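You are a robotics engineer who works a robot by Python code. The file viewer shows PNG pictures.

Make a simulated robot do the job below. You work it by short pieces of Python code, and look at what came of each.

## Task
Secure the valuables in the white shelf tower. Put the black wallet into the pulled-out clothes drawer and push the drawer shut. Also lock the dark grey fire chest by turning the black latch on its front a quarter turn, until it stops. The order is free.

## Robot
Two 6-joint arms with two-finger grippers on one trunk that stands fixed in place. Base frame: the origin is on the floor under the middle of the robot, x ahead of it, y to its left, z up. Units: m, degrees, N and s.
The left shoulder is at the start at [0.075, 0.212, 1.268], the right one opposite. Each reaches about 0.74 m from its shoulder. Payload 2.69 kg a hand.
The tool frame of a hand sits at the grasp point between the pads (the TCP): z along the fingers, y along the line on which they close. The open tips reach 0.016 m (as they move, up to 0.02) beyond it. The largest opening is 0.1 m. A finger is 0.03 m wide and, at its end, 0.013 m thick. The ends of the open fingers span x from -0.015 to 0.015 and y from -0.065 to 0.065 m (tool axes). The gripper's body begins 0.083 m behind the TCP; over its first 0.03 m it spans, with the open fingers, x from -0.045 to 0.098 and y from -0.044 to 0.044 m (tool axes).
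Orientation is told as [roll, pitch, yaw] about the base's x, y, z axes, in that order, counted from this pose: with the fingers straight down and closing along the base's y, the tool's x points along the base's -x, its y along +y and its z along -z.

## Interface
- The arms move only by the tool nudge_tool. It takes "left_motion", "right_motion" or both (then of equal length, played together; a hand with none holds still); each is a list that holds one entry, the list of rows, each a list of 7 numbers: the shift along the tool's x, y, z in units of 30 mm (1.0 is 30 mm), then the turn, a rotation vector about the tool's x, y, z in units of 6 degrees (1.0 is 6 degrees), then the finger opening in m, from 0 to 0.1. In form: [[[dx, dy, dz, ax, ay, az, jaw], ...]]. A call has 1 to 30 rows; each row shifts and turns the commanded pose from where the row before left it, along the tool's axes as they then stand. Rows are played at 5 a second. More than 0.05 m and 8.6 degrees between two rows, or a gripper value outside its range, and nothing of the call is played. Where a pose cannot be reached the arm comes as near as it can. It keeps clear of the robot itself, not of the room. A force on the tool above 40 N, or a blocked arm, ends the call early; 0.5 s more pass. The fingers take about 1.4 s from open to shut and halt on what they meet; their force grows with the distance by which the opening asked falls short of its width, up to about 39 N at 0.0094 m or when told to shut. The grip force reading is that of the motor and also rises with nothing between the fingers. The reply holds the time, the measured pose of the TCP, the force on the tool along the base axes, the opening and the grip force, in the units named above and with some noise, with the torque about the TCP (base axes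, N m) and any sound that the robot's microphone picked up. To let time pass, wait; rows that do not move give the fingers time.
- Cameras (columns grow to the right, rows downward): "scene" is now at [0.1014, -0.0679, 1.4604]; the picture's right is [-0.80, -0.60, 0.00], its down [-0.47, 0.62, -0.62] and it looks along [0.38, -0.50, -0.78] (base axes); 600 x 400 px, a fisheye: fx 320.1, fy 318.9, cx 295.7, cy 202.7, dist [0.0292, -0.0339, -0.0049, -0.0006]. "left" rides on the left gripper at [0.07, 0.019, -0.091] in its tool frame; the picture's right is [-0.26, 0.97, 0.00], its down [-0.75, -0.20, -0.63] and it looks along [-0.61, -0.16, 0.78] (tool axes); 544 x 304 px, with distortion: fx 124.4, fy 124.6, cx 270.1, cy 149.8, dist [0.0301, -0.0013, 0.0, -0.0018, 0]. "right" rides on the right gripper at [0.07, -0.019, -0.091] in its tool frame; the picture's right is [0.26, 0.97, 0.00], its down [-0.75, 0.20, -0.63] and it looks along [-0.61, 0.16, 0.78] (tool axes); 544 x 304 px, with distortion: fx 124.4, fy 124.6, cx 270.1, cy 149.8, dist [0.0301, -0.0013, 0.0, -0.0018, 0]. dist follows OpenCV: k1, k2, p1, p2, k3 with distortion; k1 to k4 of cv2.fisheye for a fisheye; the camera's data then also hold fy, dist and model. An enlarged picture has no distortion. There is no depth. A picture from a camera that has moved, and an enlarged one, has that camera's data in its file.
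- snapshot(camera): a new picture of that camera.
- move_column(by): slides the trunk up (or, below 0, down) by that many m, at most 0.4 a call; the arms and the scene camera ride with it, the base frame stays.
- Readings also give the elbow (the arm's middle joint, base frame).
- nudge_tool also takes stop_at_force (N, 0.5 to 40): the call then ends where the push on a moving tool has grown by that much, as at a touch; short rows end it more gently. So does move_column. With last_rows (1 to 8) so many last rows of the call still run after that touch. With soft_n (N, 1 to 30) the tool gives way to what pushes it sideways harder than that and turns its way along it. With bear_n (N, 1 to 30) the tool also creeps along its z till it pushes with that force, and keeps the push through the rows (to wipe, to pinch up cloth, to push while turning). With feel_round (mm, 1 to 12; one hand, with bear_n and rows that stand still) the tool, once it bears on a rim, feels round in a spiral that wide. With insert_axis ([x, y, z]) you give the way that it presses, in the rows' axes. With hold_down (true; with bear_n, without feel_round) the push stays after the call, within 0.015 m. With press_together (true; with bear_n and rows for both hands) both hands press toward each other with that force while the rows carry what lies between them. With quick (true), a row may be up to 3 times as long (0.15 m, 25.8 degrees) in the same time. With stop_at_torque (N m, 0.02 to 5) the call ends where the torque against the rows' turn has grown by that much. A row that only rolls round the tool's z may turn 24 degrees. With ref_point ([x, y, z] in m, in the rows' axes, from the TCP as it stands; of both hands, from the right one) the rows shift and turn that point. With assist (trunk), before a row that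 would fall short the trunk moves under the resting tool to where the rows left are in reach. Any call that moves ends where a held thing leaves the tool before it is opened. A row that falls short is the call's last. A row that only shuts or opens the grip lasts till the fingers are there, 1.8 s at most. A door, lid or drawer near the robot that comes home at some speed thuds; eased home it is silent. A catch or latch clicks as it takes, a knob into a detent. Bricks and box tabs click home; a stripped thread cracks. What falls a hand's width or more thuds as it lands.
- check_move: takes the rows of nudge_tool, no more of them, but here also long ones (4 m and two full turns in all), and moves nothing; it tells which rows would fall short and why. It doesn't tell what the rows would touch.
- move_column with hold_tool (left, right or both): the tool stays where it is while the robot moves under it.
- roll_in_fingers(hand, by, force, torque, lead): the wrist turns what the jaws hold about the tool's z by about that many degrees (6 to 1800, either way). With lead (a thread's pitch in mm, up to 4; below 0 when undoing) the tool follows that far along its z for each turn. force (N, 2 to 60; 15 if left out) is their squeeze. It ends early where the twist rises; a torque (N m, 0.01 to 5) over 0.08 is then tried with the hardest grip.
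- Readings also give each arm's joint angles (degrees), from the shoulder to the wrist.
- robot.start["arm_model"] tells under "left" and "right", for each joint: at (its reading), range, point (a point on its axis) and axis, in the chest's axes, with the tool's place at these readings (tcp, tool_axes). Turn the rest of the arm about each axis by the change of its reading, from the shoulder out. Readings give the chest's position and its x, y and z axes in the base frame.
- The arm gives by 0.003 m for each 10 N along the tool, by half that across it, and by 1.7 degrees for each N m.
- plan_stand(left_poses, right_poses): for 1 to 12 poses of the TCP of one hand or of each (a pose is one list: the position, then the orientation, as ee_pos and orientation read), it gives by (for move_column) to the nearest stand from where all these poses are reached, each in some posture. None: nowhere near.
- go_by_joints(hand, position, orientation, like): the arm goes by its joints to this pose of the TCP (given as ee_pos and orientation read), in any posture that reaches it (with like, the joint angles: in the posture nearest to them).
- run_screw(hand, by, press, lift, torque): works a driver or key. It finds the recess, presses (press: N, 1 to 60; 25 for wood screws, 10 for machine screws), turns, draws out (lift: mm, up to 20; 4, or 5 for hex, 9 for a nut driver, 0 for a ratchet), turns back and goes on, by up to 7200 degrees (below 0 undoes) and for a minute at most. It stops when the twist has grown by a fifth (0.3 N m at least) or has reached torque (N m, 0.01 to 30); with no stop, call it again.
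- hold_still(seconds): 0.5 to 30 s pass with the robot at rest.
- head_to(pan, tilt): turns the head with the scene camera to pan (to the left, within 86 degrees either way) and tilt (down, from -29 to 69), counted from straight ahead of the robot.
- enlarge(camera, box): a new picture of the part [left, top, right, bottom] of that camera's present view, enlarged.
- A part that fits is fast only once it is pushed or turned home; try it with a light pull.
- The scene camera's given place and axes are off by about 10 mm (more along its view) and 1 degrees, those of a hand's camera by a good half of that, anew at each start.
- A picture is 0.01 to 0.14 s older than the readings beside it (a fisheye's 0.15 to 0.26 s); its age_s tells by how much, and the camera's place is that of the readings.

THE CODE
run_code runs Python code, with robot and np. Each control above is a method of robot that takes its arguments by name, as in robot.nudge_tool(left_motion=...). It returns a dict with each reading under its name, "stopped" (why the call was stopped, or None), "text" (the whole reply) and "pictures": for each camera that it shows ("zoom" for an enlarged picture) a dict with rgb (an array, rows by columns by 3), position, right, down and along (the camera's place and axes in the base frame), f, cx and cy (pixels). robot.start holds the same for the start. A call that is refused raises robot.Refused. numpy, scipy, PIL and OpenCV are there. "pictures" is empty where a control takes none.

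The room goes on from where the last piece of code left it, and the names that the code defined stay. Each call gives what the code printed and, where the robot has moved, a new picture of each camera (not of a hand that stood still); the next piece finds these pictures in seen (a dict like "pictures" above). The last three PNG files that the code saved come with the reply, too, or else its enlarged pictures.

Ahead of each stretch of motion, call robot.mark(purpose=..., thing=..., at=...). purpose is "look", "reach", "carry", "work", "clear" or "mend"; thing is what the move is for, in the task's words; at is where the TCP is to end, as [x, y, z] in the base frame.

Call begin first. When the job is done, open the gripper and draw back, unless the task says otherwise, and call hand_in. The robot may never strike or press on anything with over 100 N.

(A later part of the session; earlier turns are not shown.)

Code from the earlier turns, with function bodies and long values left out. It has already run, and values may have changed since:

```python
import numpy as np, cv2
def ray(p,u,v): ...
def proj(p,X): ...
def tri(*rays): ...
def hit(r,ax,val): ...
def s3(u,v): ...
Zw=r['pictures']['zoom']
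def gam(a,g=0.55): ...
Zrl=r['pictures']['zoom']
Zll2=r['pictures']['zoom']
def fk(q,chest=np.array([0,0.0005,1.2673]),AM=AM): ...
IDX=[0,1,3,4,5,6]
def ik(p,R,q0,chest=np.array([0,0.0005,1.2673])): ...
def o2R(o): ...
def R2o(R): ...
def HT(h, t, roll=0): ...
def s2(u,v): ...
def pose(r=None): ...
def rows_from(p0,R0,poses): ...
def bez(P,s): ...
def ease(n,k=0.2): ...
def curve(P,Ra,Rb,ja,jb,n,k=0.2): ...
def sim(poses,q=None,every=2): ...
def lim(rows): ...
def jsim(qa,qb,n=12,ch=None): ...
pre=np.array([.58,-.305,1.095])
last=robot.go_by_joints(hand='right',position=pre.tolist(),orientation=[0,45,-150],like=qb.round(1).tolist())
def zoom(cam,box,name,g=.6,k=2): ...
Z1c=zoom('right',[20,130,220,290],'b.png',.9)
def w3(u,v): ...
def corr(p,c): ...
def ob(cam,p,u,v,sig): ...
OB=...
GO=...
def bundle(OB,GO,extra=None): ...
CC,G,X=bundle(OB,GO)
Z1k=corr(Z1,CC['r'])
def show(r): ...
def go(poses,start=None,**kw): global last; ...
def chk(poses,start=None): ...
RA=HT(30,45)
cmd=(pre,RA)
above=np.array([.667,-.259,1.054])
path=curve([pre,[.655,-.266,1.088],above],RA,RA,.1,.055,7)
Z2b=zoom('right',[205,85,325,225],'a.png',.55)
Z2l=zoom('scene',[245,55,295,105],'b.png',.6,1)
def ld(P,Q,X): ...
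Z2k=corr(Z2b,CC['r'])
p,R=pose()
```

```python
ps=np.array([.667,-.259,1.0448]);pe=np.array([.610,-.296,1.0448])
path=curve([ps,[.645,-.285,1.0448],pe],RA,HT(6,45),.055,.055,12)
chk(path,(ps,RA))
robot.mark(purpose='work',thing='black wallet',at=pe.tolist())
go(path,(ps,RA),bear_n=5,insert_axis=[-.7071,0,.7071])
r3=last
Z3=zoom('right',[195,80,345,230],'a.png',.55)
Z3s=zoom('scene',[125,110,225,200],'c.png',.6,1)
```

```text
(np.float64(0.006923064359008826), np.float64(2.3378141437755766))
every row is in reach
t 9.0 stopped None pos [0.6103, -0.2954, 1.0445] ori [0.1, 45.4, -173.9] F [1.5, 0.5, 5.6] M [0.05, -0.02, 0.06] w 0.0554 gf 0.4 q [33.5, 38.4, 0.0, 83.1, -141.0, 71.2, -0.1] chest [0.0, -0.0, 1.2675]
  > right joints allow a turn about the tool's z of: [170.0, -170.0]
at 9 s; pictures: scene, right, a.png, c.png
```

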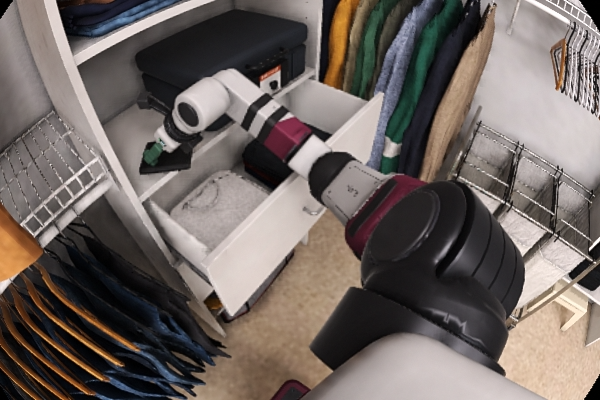

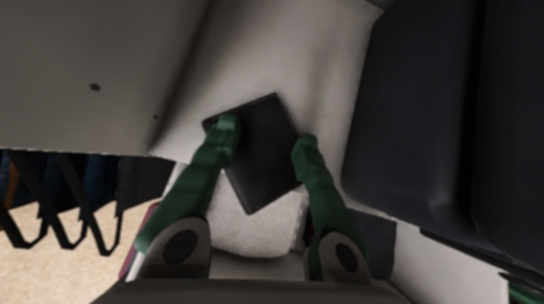

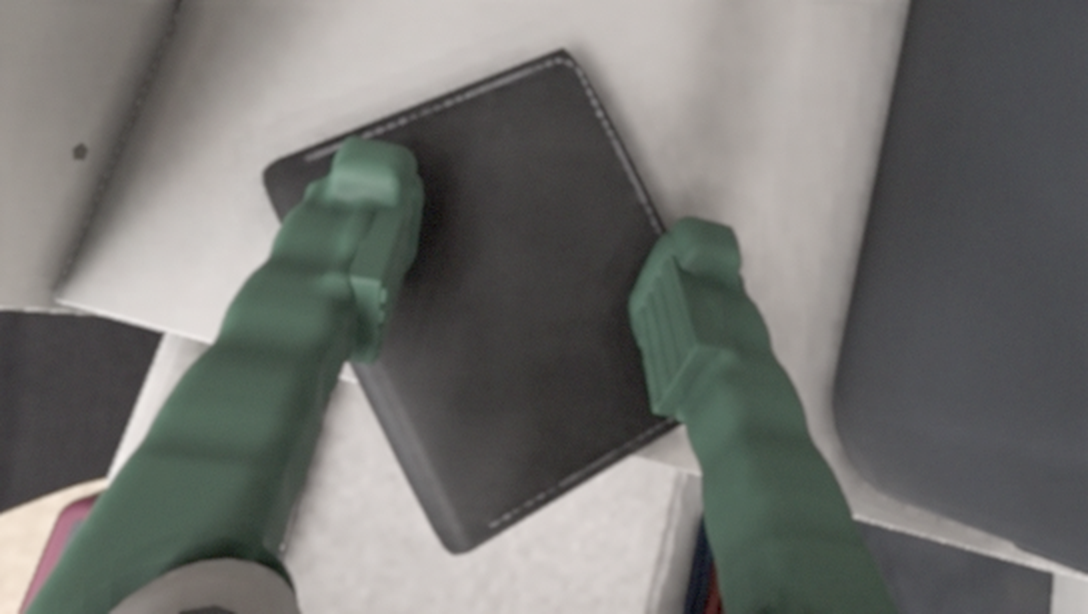

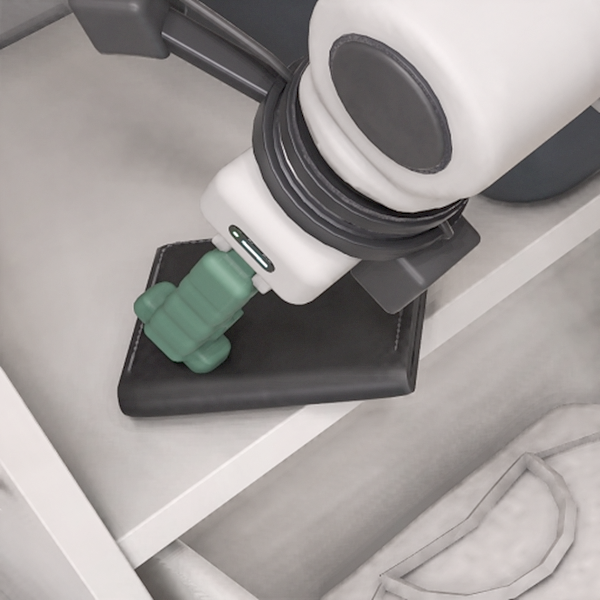

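```python
Z3k=corr(Z3,CC['r'])
F=hit(ray(Z3k,563,48),2,1.019);F2=hit(ray(Z3k,667,232),2,1.020);N=hit(ray(Z3k,447,550),2,1.013);Lc=hit(ray(Z3k,261,176),2,1.013);E=hit(ray(Z3k,682,424),2,1.017)
v=(Lc-N);v/=np.linalg.norm(v);n=np.array([v[1],-v[0],0]);hd=np.degrees(np.arctan2(v[1],v[0]))
print(F,F2,N,Lc,hd,'width',(F2-N)@n,(F-N)@n,'len',(F-E)@v)
WC=n*((F2+N)@n/2)+v*((F+E)@v/2);print(WC)
print('edge',[hit(ray(Z3k,*a),2,1.005) for a in [(56,297),(700,467),(1088,570)]])
RG=HT(hd,20)
g=np.array([WC[0],WC[1],1.026])
ab=g+[0,0,.024]
path=curve([pe,pe+[0,0,.016],ab+[0,0,.008],ab],HT(6,45),RG,.055,.1,9)
sim(path);chk(path+[(g,RG,.1),(g+[0,0,.015],RG,.1)],(pe,HT(6,45)))
```

```text
[ 0.6836 -0.2869  1.019 ] [ 0.6415 -0.3308  1.02  ] [ 0.5421 -0.2968  1.013 ] [ 0.6222 -0.2215  1.013 ] 43.26068355822051 width 0.09287755329116797 0.0897981168707956 len 0.11153625440259647
[ 0.6133 -0.2936  0.    ]
edge [array([ 0.5776, -0.1833,  1.005 ]), array([ 0.5788, -0.3658,  1.005 ]), array([ 0.5796, -0.519 ,  1.005 ])]
0 [ 0.61  -0.296  1.047] [  35.   39.    0.   82. -139.   73.   -3.] 0.0 el [ 0.255 -0.374  1.108] wr [ 0.47  -0.315  1.196] cam [ 0.602 -0.277  1.194]
2 [ 0.611 -0.295  1.055] [  40.   40.    0.   74. -133.   79.  -15.] 0.0 el [ 0.273 -0.372  1.127] wr [ 0.49  -0.328  1.217] cam [ 0.614 -0.27   1.201]
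4 [ 0.612 -0.295  1.056] [  46.   40.    0.   64. -132.   85.  -29.] 0.0 el [ 0.294 -0.364  1.148] wr [ 0.516 -0.337  1.232] cam [ 0.626 -0.26   1.2  ]
6 [ 0.613 -0.294  1.054] [  53.   38.    0.   52. -133.   91.  -42.] 0.0 el [ 0.315 -0.351  1.17 ] wr [ 0.543 -0.341  1.24 ] cam [ 0.635 -0.25   1.194]
8 [ 0.613 -0.294  1.05 ] [  58.   37.    0.   42. -136.   93.  -52.] 0.0 el [ 0.329 -0.339  1.189] wr [ 0.562 -0.342  1.243] cam [ 0.64  -0.242  1.187]
(np.float64(0.024000000000000028), np.float64(5.795416637741532))
every row is in reach
at 9 s; pictures: scene
```

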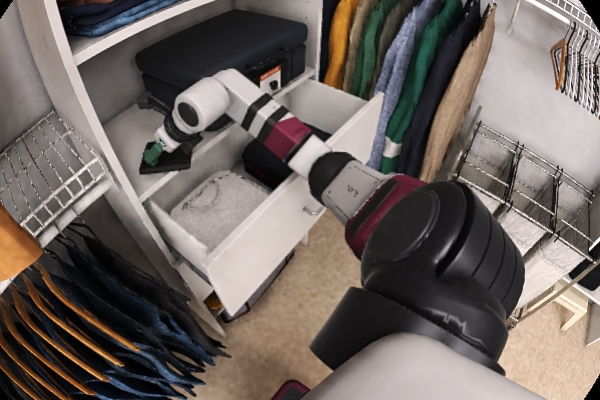

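```python
robot.mark(purpose='reach',thing='black wallet',at=g.tolist())
p1=pe+[0,0,.005]
path=[(p1,HT(6,45),.055)]+curve([p1,pe+[0,0,.014],ab+[0,0,.006],ab],HT(6,45),RG,.058,.1,8)
go(path,(pe,HT(6,45)))
r4=last
Z4=zoom('right',[185,85,355,215],'a.png',.55)
Z4s=zoom('scene',[125,110,225,200],'c.png',.6,1)
```

```text
t 11.3 stopped None pos [0.6129, -0.293, 1.046] ori [-0.4, 20.2, -136.7] F [1.0, 0.4, -0.5] M [-0.02, 0.03, 0.02] w 0.0998 gf 0.1 q [57.8, 37.0, 0.0, 41.2, -135.8, 92.5, -52.2] chest [0.0008, -0.0007, 1.2672]
  > right joints allow a turn about the tool's z of: [220.0, -120.0]
at 11 s; pictures: scene, right, a.png, c.png
```

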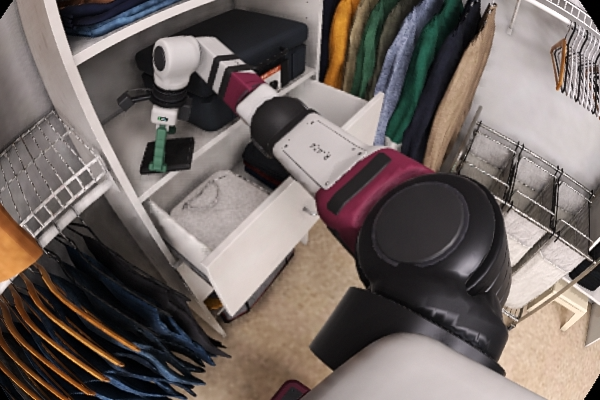

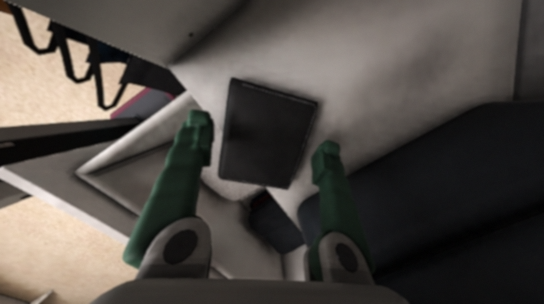

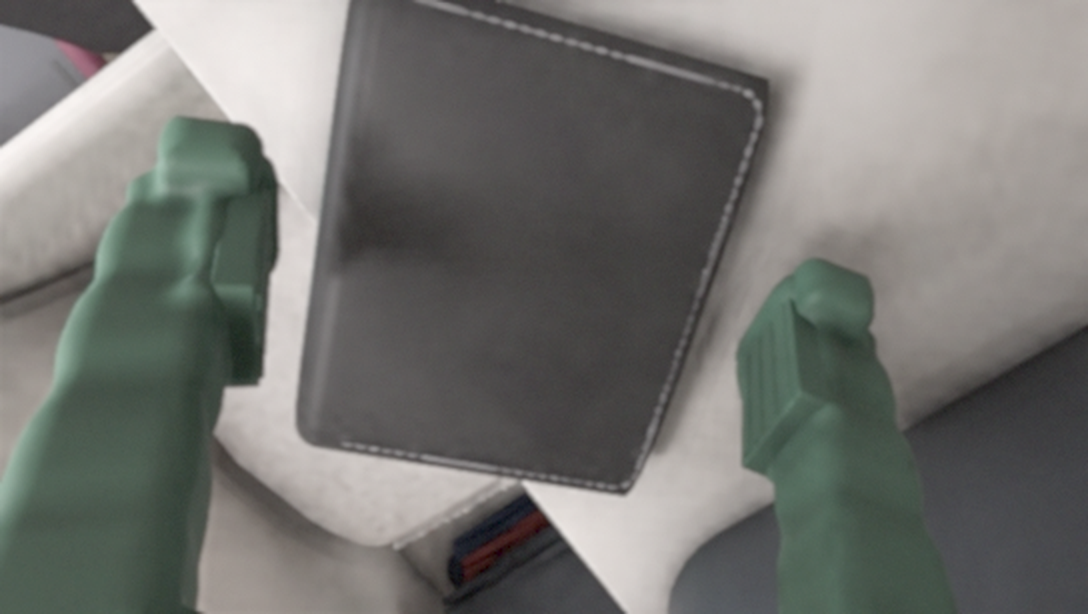

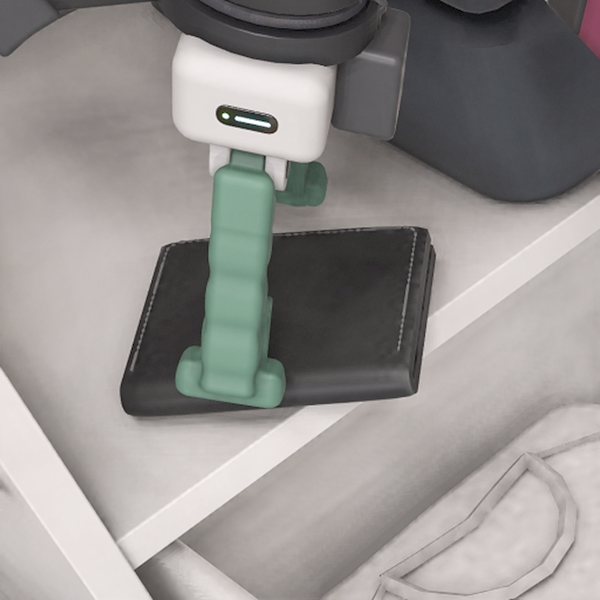

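```python
Z4k=corr(Z4,CC['r']);p,R=pose()
for nm,a,z in [('fold far',(351,2),1.013),('fold mid',(317,222),1.013),('fold near',(296,415),1.013),('open far',(769,79),1.019),('open mid',(703,300),1.020),('open near',(628,491),1.019)]:
    Xw=hit(ray(Z4k,*a),2,z);print(nm,Xw,R.T@(Xw-p))
# pad lower corners as the camera sees them
for nm,a in [('L',(273,200)),('R',(791,303))]:
    o,d=ray(Z4k,*a);ot,dt=R.T@(o-p),R.T@d;print(nm,ot+dt*(.0105-ot[0])/dt[0])
```

```text
fold far [ 0.6157 -0.2272  1.013 ] [ 0.0329 -0.0456  0.0476]
fold mid [ 0.5799 -0.2593  1.013 ] [-0.0123 -0.047   0.031 ]
fold near [ 0.5425 -0.2956  1.013 ] [-0.0611 -0.0462  0.013 ]
open far [ 0.6832 -0.2886  1.019 ] [0.0415 0.0454 0.0437]
open mid [ 0.6467 -0.3258  1.02  ] [-0.007   0.0472  0.0248]
open near [ 0.603  -0.3643  1.019 ] [-0.062   0.0452  0.0056]
L [ 0.0105 -0.0467  0.002 ]
R [0.0105 0.0542 0.0049]
at 11 s; pictures: none, as the robot has not moved
```

```python
p,R=pose();s0=np.array([.613,-.2933,p[2]])
g=np.array([.613,-.2933,1.0252])
go([(s0+(g-s0)*i/5,RG,.1) for i in range(1,6)],(s0,RG),stop_at_force=4)
if last['right_ee_pos'][2]<1.029:
    go([(g,RG,.08)]*3,(g,RG))
r5=last
Z5=zoom('right',[175,65,365,215],'a.png',.55)
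Z5s=zoom('scene',[125,110,225,200],'c.png',.6,1)
```

```text
t 12.6 stopped None pos [0.6136, -0.2943, 1.0248] ori [-0.2, 20.1, -136.8] F [0.5, -0.8, -0.5] M [-0.03, 0.01, 0.03] w 0.0998 gf 0.1 q [56.2, 36.1, 0.0, 39.9, -136.1, 89.7, -53.3] chest [0.0008, -0.0008, 1.2672]
  > right joints allow a turn about the tool's z of: [220.0, -120.0]
t 14.0 stopped None pos [0.6136, -0.2938, 1.0246] ori [-0.3, 19.9, -136.9] F [0.1, -0.2, -0.1] M [-0.02, -0.01, 0.02] w 0.0902 gf 34.2 q [56.1, 36.0, 0.0, 40.0, -136.2, 89.7, -53.2] chest [0.0009, -0.0008, 1.2672]
  > right joints allow a turn about the tool's z of: [220.0, -120.0]
at 14 s; pictures: scene, right, a.png, c.png
```

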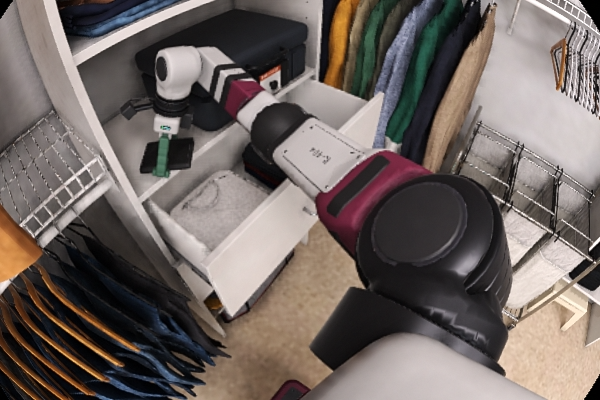

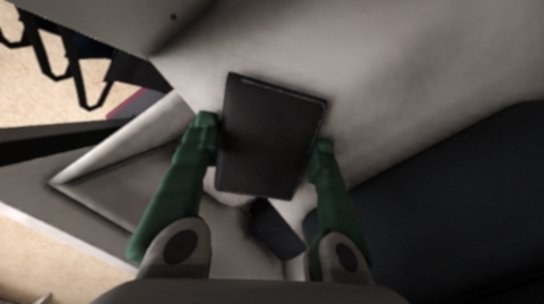

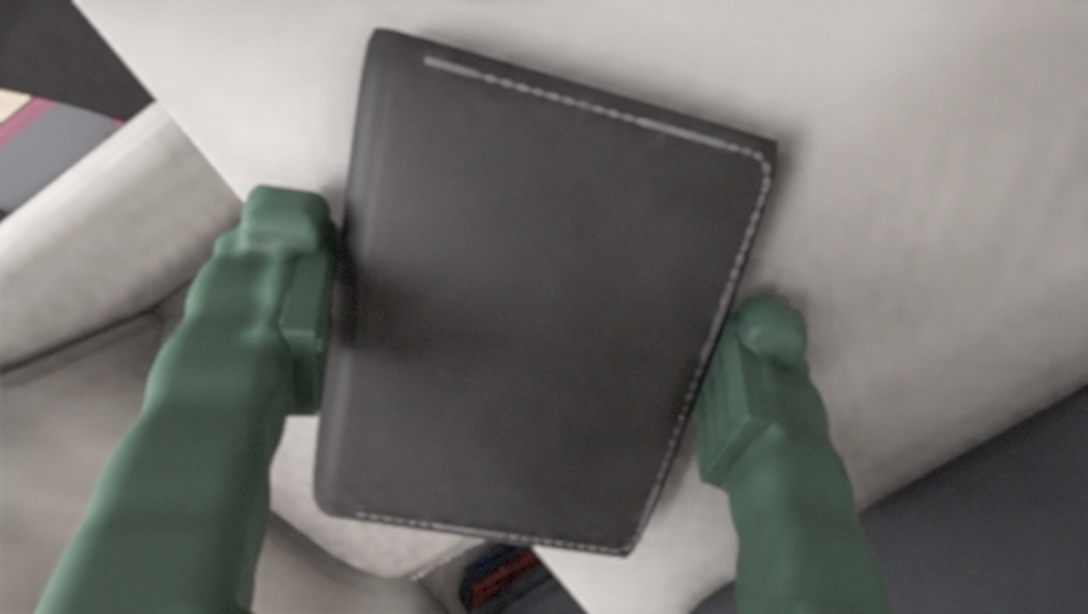

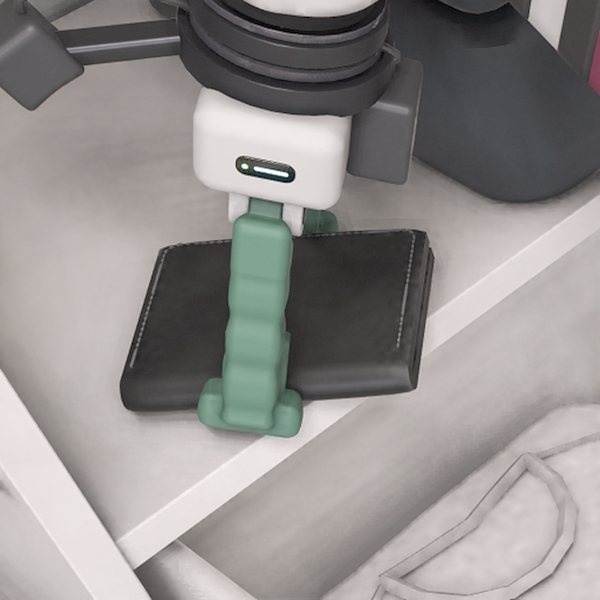

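```python
RP=HT(65,20);over=np.array([.485,-.335,1.02]);low=np.array([.485,-.335,.888])
pathA=curve([g,g+[0,0,.04],[.49,-.335,1.07],over],RG,RP,.08,.08,12)
pathB=curve([over,low],RP,RP,.08,.08,9)
sim(pathA+pathB);chk(pathA+pathB+[(low-[0,0,.03],RP,.08)],(g,RG))
robot.mark(purpose='carry',thing='black wallet',at=[.485,-.335,.872])
go(pathA,(g,RG))
r6=last
Z6=zoom('right',[120,20,420,260],'a.png',.8)
Z6s=zoom('scene',[135,100,315,270],'c.png',.8,1)
```

```text
0 [ 0.613 -0.293  1.029] [  56.   36.    0.   42. -136.   91.  -53.] 0.0 el [ 0.327 -0.339  1.179] wr [ 0.562 -0.342  1.222] cam [ 0.639 -0.242  1.166]
2 [ 0.599 -0.298  1.045] [  55.   38.    0.   47. -133.   95.  -55.] 0.0 el [ 0.321 -0.349  1.178] wr [ 0.552 -0.35   1.238] cam [ 0.622 -0.245  1.182]
4 [ 0.569 -0.308  1.055] [  49.   42.    0.   57. -128.  101.  -55.] 0.0 el [ 0.301 -0.371  1.167] wr [ 0.526 -0.363  1.248] cam [ 0.587 -0.254  1.192]
6 [ 0.533 -0.32   1.055] [  43.   46.    0.   66. -121.  103.  -56.] 0.0 el [ 0.275 -0.395  1.156] wr [ 0.494 -0.379  1.248] cam [ 0.547 -0.264  1.192]
8 [ 0.501 -0.33   1.044] [  36.   50.    0.   72. -116.  103.  -58.] 0.0 el [ 0.248 -0.413  1.146] wr [ 0.467 -0.391  1.237] cam [ 0.511 -0.274  1.181]
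10 [ 0.486 -0.335  1.025] [  32.   50.    0.   74. -114.  102.  -62.] 0.0 el [ 0.233 -0.419  1.137] wr [ 0.456 -0.398  1.218] cam [ 0.492 -0.278  1.162]
12 [ 0.485 -0.335  1.013] [  31.   50.    0.   73. -115.  101.  -64.] 0.0 el [ 0.23  -0.417  1.131] wr [ 0.455 -0.399  1.205] cam [ 0.491 -0.278  1.15 ]
14 [ 0.485 -0.335  0.98 ] [  29.   47.    0.   71. -117.   97.  -67.] 0.0 el [ 0.225 -0.41   1.116] wr [ 0.455 -0.399  1.172] cam [ 0.491 -0.278  1.117]
16 [ 0.485 -0.335  0.945] [  27.   44.    0.   67. -120.   93.  -71.] 0.0 el [ 0.22  -0.402  1.102] wr [ 0.455 -0.399  1.138] cam [ 0.491 -0.278  1.082]
18 [ 0.485 -0.335  0.911] [  26.   42.    0.   63. -122.   89.  -75.] 0.0 el [ 0.218 -0.393  1.091] wr [ 0.455 -0.399  1.104] cam [ 0.491 -0.278  1.048]
20 [ 0.485 -0.335  0.888] [  25.   40.    0.   59. -123.   86.  -78.] 0.0 el [ 0.218 -0.386  1.084] wr [ 0.455 -0.399  1.081] cam [ 0.491 -0.278  1.025]
(np.float64(0.030000000000000027), np.float64(2.1176033939002097))
every row is in reach
t 16.9 stopped None pos [0.4861, -0.3361, 1.0187] ori [-0.1, 19.9, -115.3] F [0.7, 0.2, -0.9] M [0.01, -0.01, 0.0] w 0.0902 gf 33.9 q [32.3, 50.0, 0.0, 72.5, -114.4, 101.4, -63.9] chest [0.001, -0.0009, 1.2672]
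  > right joints allow a turn about the tool's z of: [230.0, -100.0]
at 17 s; pictures: scene, right, a.png, c.png
```

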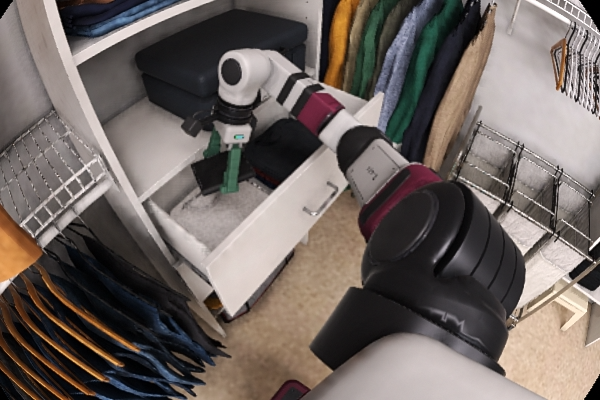

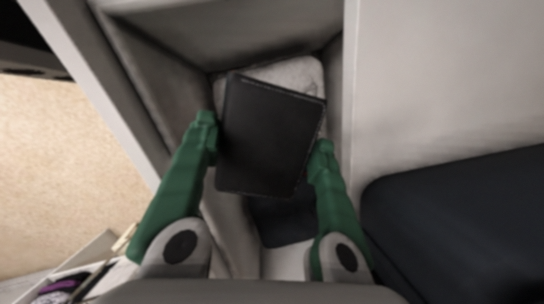

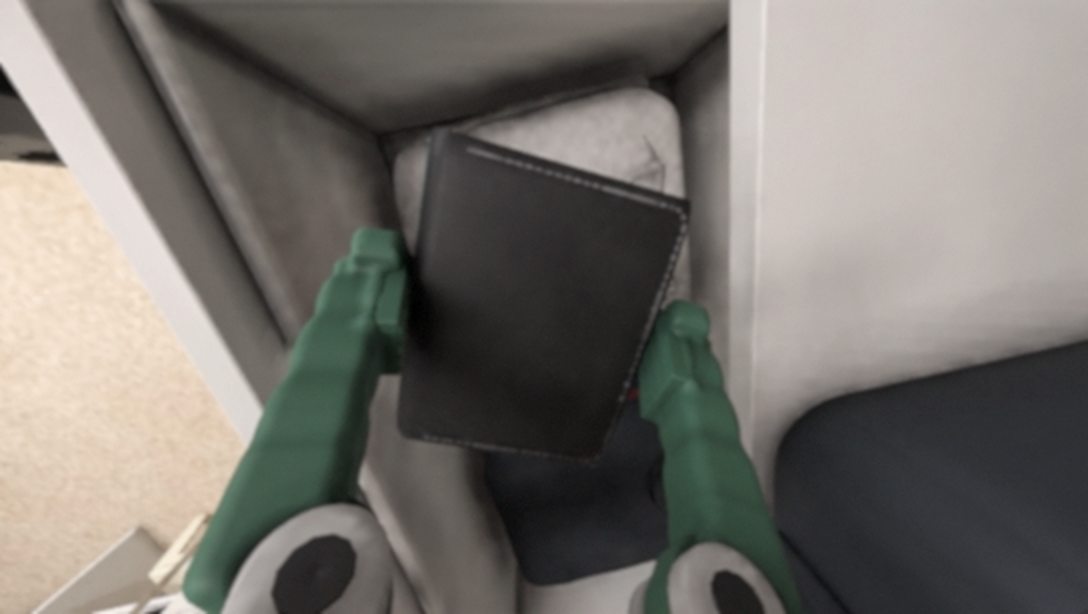

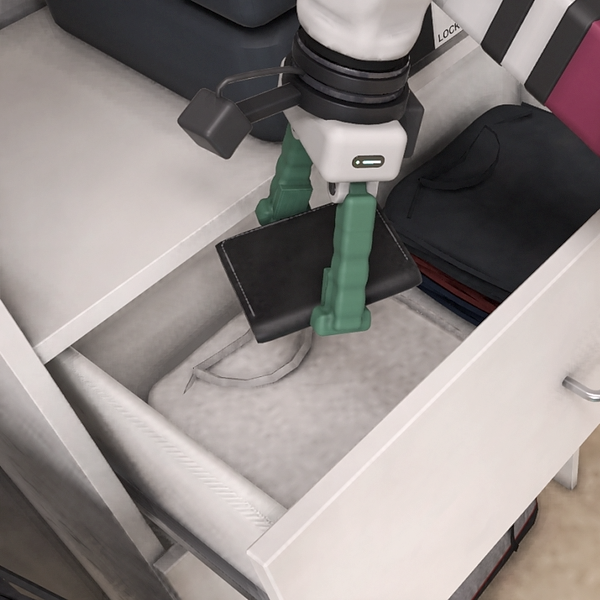

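```python
print([hit(ray(corr(Z1c,CC['r']),*a),2,.85) for a in [(985,410),(850,370),(780,300)]])
print([hit(ray(corr(Z6,CC['r']),*a),2,.85) for a in [(395,165),(650,88),(680,150)]], hit(ray(corr(Z6,CC['r']),765,100),2,1.005))
low=np.array([.492,-.335,.886])
pathB=curve([over,over-[0,0,.07],low],RP,RP,.08,.08,8)
go(pathB,(over,RP))
if last['stopped'] is None:
    go([(low-[0,0,.004*i],RP,.08) for i in range(1,11)],(low,RP),stop_at_force=3)
Z7=zoom('right',[120,20,420,260],'a.png',.8)
Z7s=zoom('scene',[135,100,315,270],'c.png',.8,1)
```

```text
[array([ 0.4248, -0.4402,  0.85  ]), array([ 0.3939, -0.3512,  0.85  ]), array([ 0.4013, -0.287 ,  0.85  ])]
[array([ 0.4103, -0.2462,  0.85  ]), array([ 0.6056, -0.2315,  0.85  ]), array([ 0.626 , -0.2762,  0.85  ])] [ 0.5785 -0.2776  1.005 ]
t 18.8 stopped None pos [0.4915, -0.3358, 0.8841] ori [0.0, 19.9, -115.3] F [0.6, 0.0, -1.0] M [0.01, -0.02, -0.01] w 0.0902 gf 34.4 q [27.1, 39.3, 0.0, 55.7, -124.1, 84.8, -79.1] chest [0.0011, -0.0009, 1.2672]
  > right joints allow a turn about the tool's z of: [250.0, -90.0]
t 20.4 stopped stopped in row 6 (right hand): the force on the tool changed by as much as was asked; the commanded pose now lies on the row's line, as far along as the tool got pos [0.4935, -0.3356, 0.8714] ori [-0.1, 19.9, -115.3] F [0.7, -0.9, 0.6] M [0.02, 0.02, 0.03] w 0.0902 gf 34.0 q [27.6, 38.2, 0.0, 52.3, -124.8, 82.8, -81.3] chest [0.001, -0.001, 1.2672]
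  > right joints allow a turn about the tool's z of: [250.0, -90.0]
  > stopped in row 6 (right hand): the force on the tool changed by as much as was asked; the commanded pose now lies on the row's line, as far along as the tool got
at 20 s; pictures: scene, right, a.png, c.png
```

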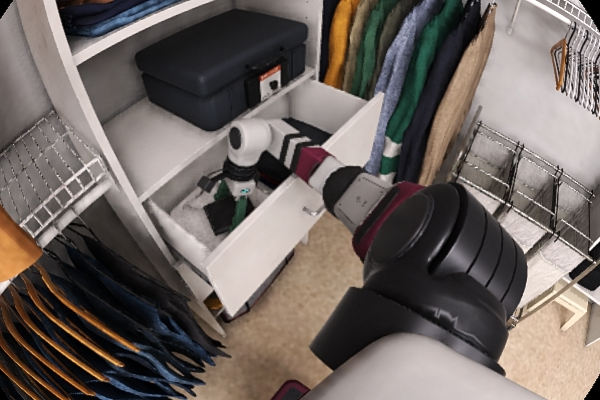

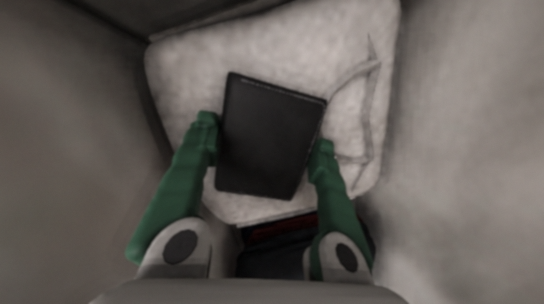

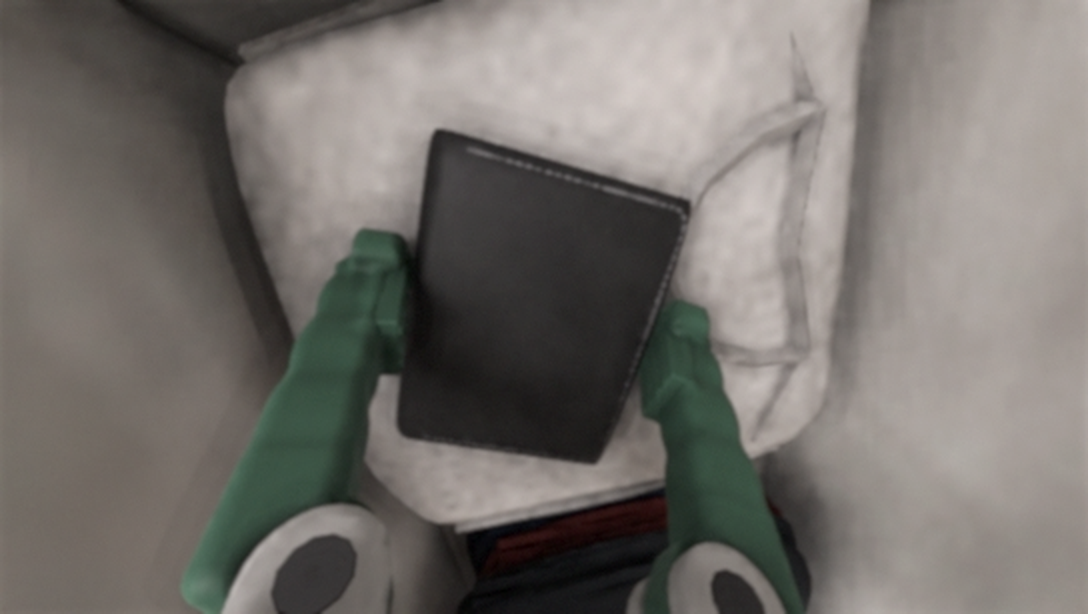

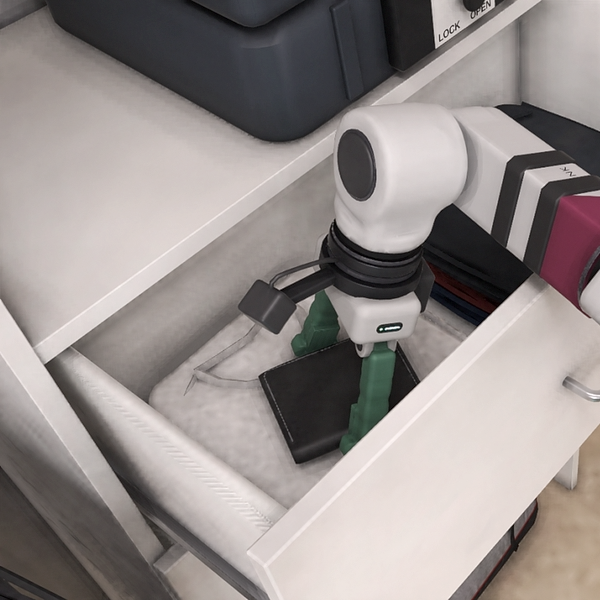

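```python
r7=last
H2,W2=Zll2['rgb'].shape[:2]
def lf(u,v):return (W2-1-((u+.5)*W2/1088-.5),H2-1-((v+.5)*H2/608-.5))
OB['labBL']=[ob('s',Z2l,246,478,.001),ob('l',Zll2,*lf(304,388),.0015)]
OB['labTR']=[ob('s',Z2l,380,186,.001),ob('r',Zrl,268,155,.003),ob('l',Zll2,*lf(688,156),.0015)]
OB['labTL']=[ob('s',Z2l,229,282,.001),ob('l',Zll2,*lf(501,185),.0015)]
OB['labBR']=[ob('s',Z2l,387,385,.001),ob('r',Zrl,314,112,.003)]
OB['knob']=[ob('s',Z2l,339,351,.001),ob('l',Zll2,*lf(521,301),.0015)]
OB['hole1']+=[ob('r',Z2b,131,251,.004),ob('r',Z3,80,152,.004)][:1]
OB['shelfLt']+=[ob('r',Z2b,38,368,.008),ob('r',Z3,56,297,.005)]
def extra(C,G,X):
    return np.array([X['shelfLt'][2]-1.005,X['shelfRt'][2]-1.005,X['shelfRt'][0]-X['shelfLt'][0],X['labTR'][2]-X['labTL'][2],X['labBR'][2]-X['labBL'][2],X['labTL'][0]-X['labBL'][0],X['labTR'][0]-X['labBR'][0]])/.0015
CC,G,X=bundle(OB,GO,extra)
for k in CC:print(k,CC[k][:3],np.degrees(CC[k][3:]))
for k in X:print(k,X[k])
Zk=corr(Z2l,CC['s']);xk=X['knob'][0]
print('knob outline',[hit(ray(Zk,*a),0,xk) for a in [(311,362),(367,340),(347,311),(333,392)]])
print('stem',hit(ray(Zk,313,340),0,X['labBL'][0]))
print('handle',[hit(ray(Zk,*a),0,x) for a,x in [((128,194),.588),((383,45),.588),((185,208),.566),((420,70),.566)]])
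K=X['knob']
for name,p,R in [('push0',[.33,-.49,.95],HT(0,50)),('push0',[.33,-.49,.95],HT(0,35)),('push1',[.545,-.49,.95],HT(0,50)),('push1',[.545,-.49,.95],HT(0,65)),('push1',[.545,-.49,.95],HT(-10,65)),('pre',K-[.05,0,0],HT(0,90)),('latch',K,HT(0,90)),('latch',K,HT(0,90,-45)),('latch',K,HT(0,90,45))]:
    for dz in (0,-.08):
        ch=np.array([0,0,1.2673+dz]);q,e=ik(np.array(p),R,[25,45,0,60,-90,50,-60],ch);print(name,dz,q.round(0),round(e,3),'elbow',fk(q,ch)[2][3],'wrist',fk(q,ch)[2][5])
```

```text
cost 19.243160409795447 238
s [-0.0041 -0.0065  0.0052] [-0.2832  0.5262 -0.0772]
r [ 0.0021 -0.0013  0.0024] [-0.1306  0.0145  0.2421]
l [-0.0007  0.001  -0.0036] [-0.2016 -0.7321 -0.4714]
hole1 [ 0.6133 -0.1835  1.0172]
hole2 [ 0.6138 -0.183   1.064 ]
shelfLt [ 0.5773 -0.1836  1.0049]
shelfLb [ 0.5767 -0.1833  0.9885]
wR [ 0.6851 -0.3242  1.0213]
wF [ 0.7322 -0.2278  1.0186]
fLo [ 0.3585 -0.1687  1.0035]
fLi [ 0.3708 -0.1686  1.0014]
colR [ 0.6125 -0.3821  0.8538]
colL [ 0.6108 -0.2847  0.8492]
fR [ 0.3592 -0.8096  1.0034]
fLb [ 0.3586 -0.1676  0.7472]
hL [ 0.3549 -0.4422  0.8744]
hR [ 0.356  -0.5434  0.8706]
shelfRt [ 0.5777 -0.7973  1.0053]
labBL [ 0.571  -0.5543  1.0206]
labTR [ 0.5704 -0.6296  1.0908]
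labTL [ 0.571  -0.5542  1.0905]
labBR [ 0.57   -0.6287  1.0201]
knob [ 0.558  -0.5902  1.0548]
knob outline [array([ 0.558 , -0.5759,  1.0578]), array([ 0.558 , -0.6047,  1.0522]), array([ 0.558 , -0.5951,  1.067 ]), array([ 0.558 , -0.586 ,  1.0421])]
stem [ 0.571  -0.5921  1.0534]
handle [array([ 0.588 , -0.532 ,  1.1225]), array([ 0.588 , -0.6543,  1.1226]), array([ 0.566 , -0.5332,  1.1247]), array([ 0.566 , -0.6458,  1.1238])]
push0 0 [-41.  69.   0.  96. -56.   6. -59.] 0.0 elbow [-0.0375 -0.4719  1.1922] wrist [ 0.173  -0.4901  1.0818]
push0 -0.08 [ -66.  105.    0.  113.   83.   37. -172.] 0.333 elbow [ 0.0557 -0.4921  1.2557] wrist [ 0.1637 -0.543   1.0361]
push0 0 [-37.  83.   0.  95. -85.  21. -16.] 0.0 elbow [ 0.0118 -0.495   1.2443] wrist [ 0.2124 -0.49    1.1179]
push0 -0.08 [-43. 103.   0.  90. -43.  32. -40.] 0.34 elbow [ 0.0633 -0.4948  1.2447] wrist [ 0.265  -0.5247  1.1195]
push1 0 [  14.   52.    0.   58. -103.   38.  -35.] 0.0 elbow [ 0.1583 -0.4339  1.1028] wrist [ 0.388  -0.4901  1.0818]
push1 -0.08 [  15.   62.    0.   69. -105.   46.  -20.] 0.0 elbow [ 0.1528 -0.462   1.0659] wrist [ 0.388  -0.49    1.0818]
push1 0 [  8.  45.   0.  57. -73.  22. -68.] 0.0 elbow [ 0.1371 -0.4127  1.0697] wrist [ 0.3592 -0.4901  1.0366]
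push1 -0.08 [  7.  58.   0.  70. -90.  25. -37.] 0.0 elbow [ 0.1248 -0.454   1.0382] wrist [ 0.3592 -0.4901  1.0367]
push1 0 [   7.   47.    0.   64. -109.   16.  -26.] 0.0 elbow [ 0.1308 -0.421   1.0765] wrist [ 0.362  -0.4578  1.0367]
push1 -0.08 [   7.   61.    0.   80. -126.   26.    7.] 0.0 elbow [ 0.1241 -0.4615  1.0509] wrist [ 0.362  -0.4578  1.0367]
pre 0 [   5.   52.    0.   54.   -5.   32. -124.] 0.0 elbow [ 0.1177 -0.4375  1.0924] wrist [ 0.303  -0.5903  1.0548]
pre -0.08 [  -2.   63.    0.   71.    4.   20. -120.] 0.0 elbow [ 0.0911 -0.4693  1.0572] wrist [ 0.303  -0.5903  1.0548]
latch 0 [  21.   48.    0.   33.  -16.   40. -121.] 0.0 elbow [ 0.1893 -0.4182  1.1006] wrist [ 0.353  -0.5903  1.0548]
latch -0.08 [  15.   57.    0.   52.  -20.   28. -106.] 0.0 elbow [ 0.1572 -0.4494  1.0453] wrist [ 0.353  -0.5903  1.0548]
latch 0 [  21.   48.    0.   33.  -16.   40. -166.] 0.0 elbow [ 0.1893 -0.4183  1.1006] wrist [ 0.353  -0.5903  1.0548]
latch -0.08 [  15.   57.    0.   52.  -20.   28. -151.] 0.0 elbow [ 0.1572 -0.4495  1.0453] wrist [ 0.353  -0.5903  1.0549]
latch 0 [ 21.  48.   0.  33. -16.  40. -76.] 0.0 elbow [ 0.1893 -0.4182  1.1006] wrist [ 0.353  -0.5903  1.0548]
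latch -0.08 [ 15.  57.   0.  52. -20.  28. -61.] 0.0 elbow [ 0.1572 -0.4494  1.0453] wrist [ 0.353  -0.5903  1.0548]
at 20 s; pictures: none, as the robot has not moved
```

```python
for h,t,y in [(0,45,-.44),(0,50,-.42),(10,45,-.42),(-15,45,-.48),(-25,50,-.48),(20,45,-.40),(0,40,-.45)]:
    q=np.array([0,50,0,90,-110,40,-30.]);out=[]
    for x in (.32,.43,.545):
        q,e=ik(np.array([x,y,.965]),HT(h,t),q);out.append((q[IDX].round(0).astype(int).tolist(),round(float(e),2)))
    print(h,t,y,out, 'cam',(np.array([.545,y,.965])+HT(h,t)@[.098,-.019,-.083]).round(3))
```

```text
0 45 -0.44 [([-46, 87, 105, -97, 2, -1], 0.06), ([-12, 68, 96, -115, 36, 3], 0.0), ([15, 52, 72, -120, 49, -13], 0.0)] cam [ 0.556 -0.421  1.093]
0 50 -0.42 [([-45, 77, 107, -89, 0, -18], 0.08), ([-14, 66, 101, -124, 32, 12], 0.0), ([12, 50, 77, -124, 44, -9], 0.0)] cam [ 0.544 -0.401  1.093]
10 45 -0.42 [([-45, 81, 107, -80, 6, -30], 0.0), ([-12, 66, 93, -102, 36, -17], 0.0), ([15, 51, 69, -111, 50, -28], 0.0)] cam [ 0.552 -0.399  1.093]
-15 45 -0.48 [([-41, 98, 119, -164, 29, 89], 0.02), ([-10, 71, 97, -130, 41, 29], 0.0), ([16, 54, 72, -133, 50, 7], 0.0)] cam [ 0.56  -0.464  1.093]
-25 50 -0.48 [([-35, 90, 123, -164, 44, 89], 0.06), ([-10, 67, 105, -150, 49, 51], 0.0), ([15, 51, 80, -151, 52, 28], 0.0)] cam [ 0.552 -0.463  1.093]
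20 45 -0.4 [([-42, 76, 107, -65, 14, -55], 0.0), ([-10, 63, 91, -93, 41, -35], 0.0), ([17, 50, 66, -104, 54, -42], 0.0)] cam [ 0.548 -0.379  1.093]
0 40 -0.45 [([-43, 101, 114, -147, 13, 65], 0.0), ([-9, 69, 93, -111, 42, 0], 0.0), ([18, 53, 68, -120, 55, -15], 0.0)] cam [ 0.567 -0.431  1.092]
at 20 s; pictures: none, as the robot has not moved
```

```python
pl=np.array([.4925,-.3355,.8714])
def dense(segs,n,k=.15):
    # segs: list of bezier control lists; returns n points eased along arc length with their share of the way
    pts=np.vstack([[bez(P,s) for s in np.linspace(0,1,60)[(i>0):]] for i,P in enumerate(segs)])
    L=np.r_[0,np.cumsum(np.linalg.norm(np.diff(pts,axis=0),axis=1))];L/=L[-1]
    s=ease(n,k);return np.stack([np.interp(s,L,pts[:,i]) for i in range(3)],1),s
def sm(s,a,b):
    u=np.clip((s-a)/(b-a),0,1);return u*u*(3-2*u)
for (h,t,y) in [(25,35,-.39),(30,40,-.38)]:
    ps=np.array([.322,y,.968])
    pts,ss=dense([[pl,[.488,-.337,.97]],[[.488,-.337,.97],[.485,-.34,1.03],[.45,-.35,1.055],[.39,-.365,1.055]],[[.39,-.365,1.055],[.335,-.375,1.055],[.315,y,1.03],ps]],22)
    out=[(p,HT(65+(h-65)*sm(s,.25,.95),20+(t-20)*sm(s,.35,1)),.1*(1-sm(s,.2,.85))) for p,s in zip(pts,ss)]
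    push=[(ps+[.222*s,0,0],HT(h+(15-h)*s,t+(55-t)*s),0) for s in np.linspace(0,1,9)[1:]]
    sim(out+push);chk(out+push,(pl,RP))
```

```text
0 [ 0.492 -0.336  0.877] [  27.   39.    0.   54. -124.   84.  -80.] 0.0 el [ 0.226 -0.38   1.084] wr [ 0.463 -0.399  1.07 ] cam [ 0.498 -0.278  1.014]
2 [ 0.491 -0.336  0.907] [  27.   41.    0.   60. -123.   88.  -76.] 0.0 el [ 0.223 -0.389  1.092] wr [ 0.461 -0.4    1.1  ] cam [ 0.497 -0.279  1.044]
4 [ 0.489 -0.337  0.946] [  28.   44.    0.   66. -120.   93.  -72.] 0.0 el [ 0.224 -0.401  1.104] wr [ 0.46  -0.4    1.139] cam [ 0.495 -0.279  1.083]
6 [ 0.486 -0.338  0.985] [  29.   48.    0.   70. -117.   97.  -67.] 0.0 el [ 0.226 -0.412  1.12 ] wr [ 0.456 -0.401  1.178] cam [ 0.493 -0.281  1.122]
8 [ 0.473 -0.343  1.021] [  28.   53.    0.   77. -111.   99.  -58.] 0.0 el [ 0.215 -0.43   1.135] wr [ 0.438 -0.404  1.214] cam [ 0.483 -0.287  1.158]
10 [ 0.444 -0.351  1.045] [  22.   61.    0.   87. -102.   94.  -46.] 0.0 el [ 0.179 -0.458  1.155] wr [ 0.398 -0.413  1.235] cam [ 0.458 -0.3    1.184]
12 [ 0.407 -0.361  1.054] [  8.  74.   0.  97. -90.  79. -35.] 0.0 el [ 0.123 -0.488  1.194] wr [ 0.346 -0.422  1.24 ] cam [ 0.424 -0.317  1.195]
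14 [ 0.369 -0.369  1.054] [-20.  98.   0. 107. -71.  44. -34.] 0.0 el [ 0.074 -0.5    1.3  ] wr [ 0.29  -0.427  1.234] cam [ 0.385 -0.334  1.197]
16 [ 0.335 -0.38   1.038] [-33. 104.   0. 108. -62.  34. -37.] 0.18 el [ 0.076 -0.495  1.33 ] wr [ 0.275 -0.434  1.215] cam [ 0.348 -0.351  1.183]
18 [ 0.321 -0.388  1.003] [-53. 101.   0. 114. -38.   7. -67.] 0.091 el [ 0.05  -0.496  1.321] wr [ 0.222 -0.441  1.164] cam [ 0.331 -0.363  1.149]
20 [ 0.321 -0.39   0.974] [-39.  88.   0. 109. -78.  22. -35.] 0.0 el [ 0.02  -0.498  1.264] wr [ 0.215 -0.44   1.142] cam [ 0.329 -0.365  1.12 ]
22 [ 0.35  -0.39   0.968] [-28.  78.   0. 105. -86.  32. -31.] 0.0 el [ 0.02  -0.493  1.215] wr [ 0.236 -0.44   1.131] cam [ 0.352 -0.368  1.115]
24 [ 0.405 -0.39   0.968] [-15.  68.   0.  98. -94.  39. -30.] 0.0 el [ 0.045 -0.479  1.157] wr [ 0.276 -0.44   1.119] cam [ 0.396 -0.373  1.115]
26 [ 0.461 -0.39   0.968] [ -4.  59.   0.  89. -98.  42. -32.] 0.0 el [ 0.082 -0.46   1.117] wr [ 0.318 -0.439  1.107] cam [ 0.441 -0.377  1.115]
28 [ 0.516 -0.39   0.968] [   5.   51.    0.   79. -101.   42.  -36.] 0.0 el [ 0.123 -0.436  1.09 ] wr [ 0.36  -0.436  1.093] cam [ 0.484 -0.379  1.113]
29 [ 0.544 -0.39   0.968] [  10.   48.    0.   73. -101.   40.  -40.] 0.0 el [ 0.145 -0.423  1.082] wr [ 0.382 -0.434  1.086] cam [ 0.506 -0.38   1.111]
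(np.float64(0.027750000000000052), np.float64(4.664287639236674))
right hand would fall short: row 16, 17, 18 (row 16: the arm can't take that pose from this posture; short by 0.017 m and 4.0 degrees; another posture of the arm reaches the last pose; with assist the robot looks for a place from which the rows are in reach)
0 [ 0.492 -0.336  0.877] [  27.   39.    0.   54. -124.   84.  -80.] 0.0 el [ 0.226 -0.38   1.084] wr [ 0.463 -0.399  1.07 ] cam [ 0.498 -0.278  1.014]
2 [ 0.491 -0.336  0.907] [  27.   41.    0.   60. -123.   88.  -76.] 0.0 el [ 0.223 -0.389  1.091] wr [ 0.461 -0.4    1.099] cam [ 0.497 -0.279  1.044]
4 [ 0.489 -0.337  0.946] [  28.   44.    0.   66. -120.   93.  -72.] 0.0 el [ 0.224 -0.401  1.104] wr [ 0.46  -0.4    1.138] cam [ 0.495 -0.279  1.083]
6 [ 0.487 -0.338  0.985] [  29.   48.    0.   70. -117.   97.  -67.] 0.0 el [ 0.226 -0.412  1.119] wr [ 0.456 -0.401  1.177] cam [ 0.493 -0.281  1.121]
8 [ 0.473 -0.343  1.021] [  28.   53.    0.   77. -111.   99.  -59.] 0.0 el [ 0.216 -0.429  1.135] wr [ 0.439 -0.405  1.213] cam [ 0.483 -0.286  1.158]
10 [ 0.445 -0.351  1.045] [  22.   61.    0.   86. -101.   94.  -48.] 0.0 el [ 0.18  -0.458  1.154] wr [ 0.399 -0.416  1.234] cam [ 0.457 -0.301  1.184]
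12 [ 0.408 -0.36   1.054] [  7.  74.   0.  96. -88.  78. -40.] 0.0 el [ 0.121 -0.488  1.193] wr [ 0.346 -0.428  1.237] cam [ 0.42  -0.32   1.196]
14 [ 0.37  -0.369  1.054] [-23.  98.   0. 106. -64.  41. -44.] 0.0 el [ 0.07 -0.5   1.3 ] wr [ 0.288 -0.437  1.229] cam [ 0.378 -0.337  1.199]
16 [ 0.336 -0.376  1.038] [-38. 102.   0. 107. -45.  30. -61.] 0.183 el [ 0.063 -0.497  1.318] wr [ 0.267 -0.454  1.201] cam [ 0.338 -0.351  1.185]
18 [ 0.321 -0.379  1.003] [-54.  97.   0. 118. -23.   6. -91.] 0.044 el [ 0.029 -0.497  1.307] wr [ 0.211 -0.446  1.157] cam [ 0.318 -0.359  1.15 ]
20 [ 0.321 -0.38   0.974] [-39.  82.   0. 108. -68.  23. -53.] 0.0 el [ 0.002 -0.493  1.24 ] wr [ 0.207 -0.446  1.131] cam [ 0.316 -0.361  1.121]
22 [ 0.35  -0.38   0.968] [-29.  74.   0. 104. -79.  30. -45.] 0.0 el [ 0.009 -0.487  1.198] wr [ 0.229 -0.445  1.121] cam [ 0.34  -0.363  1.115]
24 [ 0.405 -0.38   0.968] [-16.  65.   0.  97. -89.  38. -38.] 0.0 el [ 0.04  -0.474  1.147] wr [ 0.272 -0.441  1.111] cam [ 0.388 -0.367  1.115]
26 [ 0.461 -0.38   0.968] [ -5.  57.   0.  90. -97.  41. -35.] 0.0 el [ 0.079 -0.456  1.111] wr [ 0.315 -0.435  1.101] cam [ 0.436 -0.369  1.114]
28 [ 0.516 -0.38   0.968] [   5.   50.    0.   81. -102.   41.  -36.] 0.0 el [ 0.122 -0.433  1.087] wr [ 0.359 -0.428  1.091] cam [ 0.483 -0.37   1.112]
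29 [ 0.544 -0.38   0.968] [  10.   47.    0.   75. -104.   40.  -37.] 0.0 el [ 0.145 -0.421  1.079] wr [ 0.382 -0.424  1.086] cam [ 0.506 -0.37   1.111]
(np.float64(0.027750000000000052), np.float64(4.434432326276163))
right hand would fall short: row 16, 17, 18 (row 16: the arm can't take that pose from this posture; short by 0.018 m and 3.0 degrees; another posture of the arm reaches the last pose; with assist the robot looks for a place from which the rows are in reach)
at 20 s; pictures: scene
```

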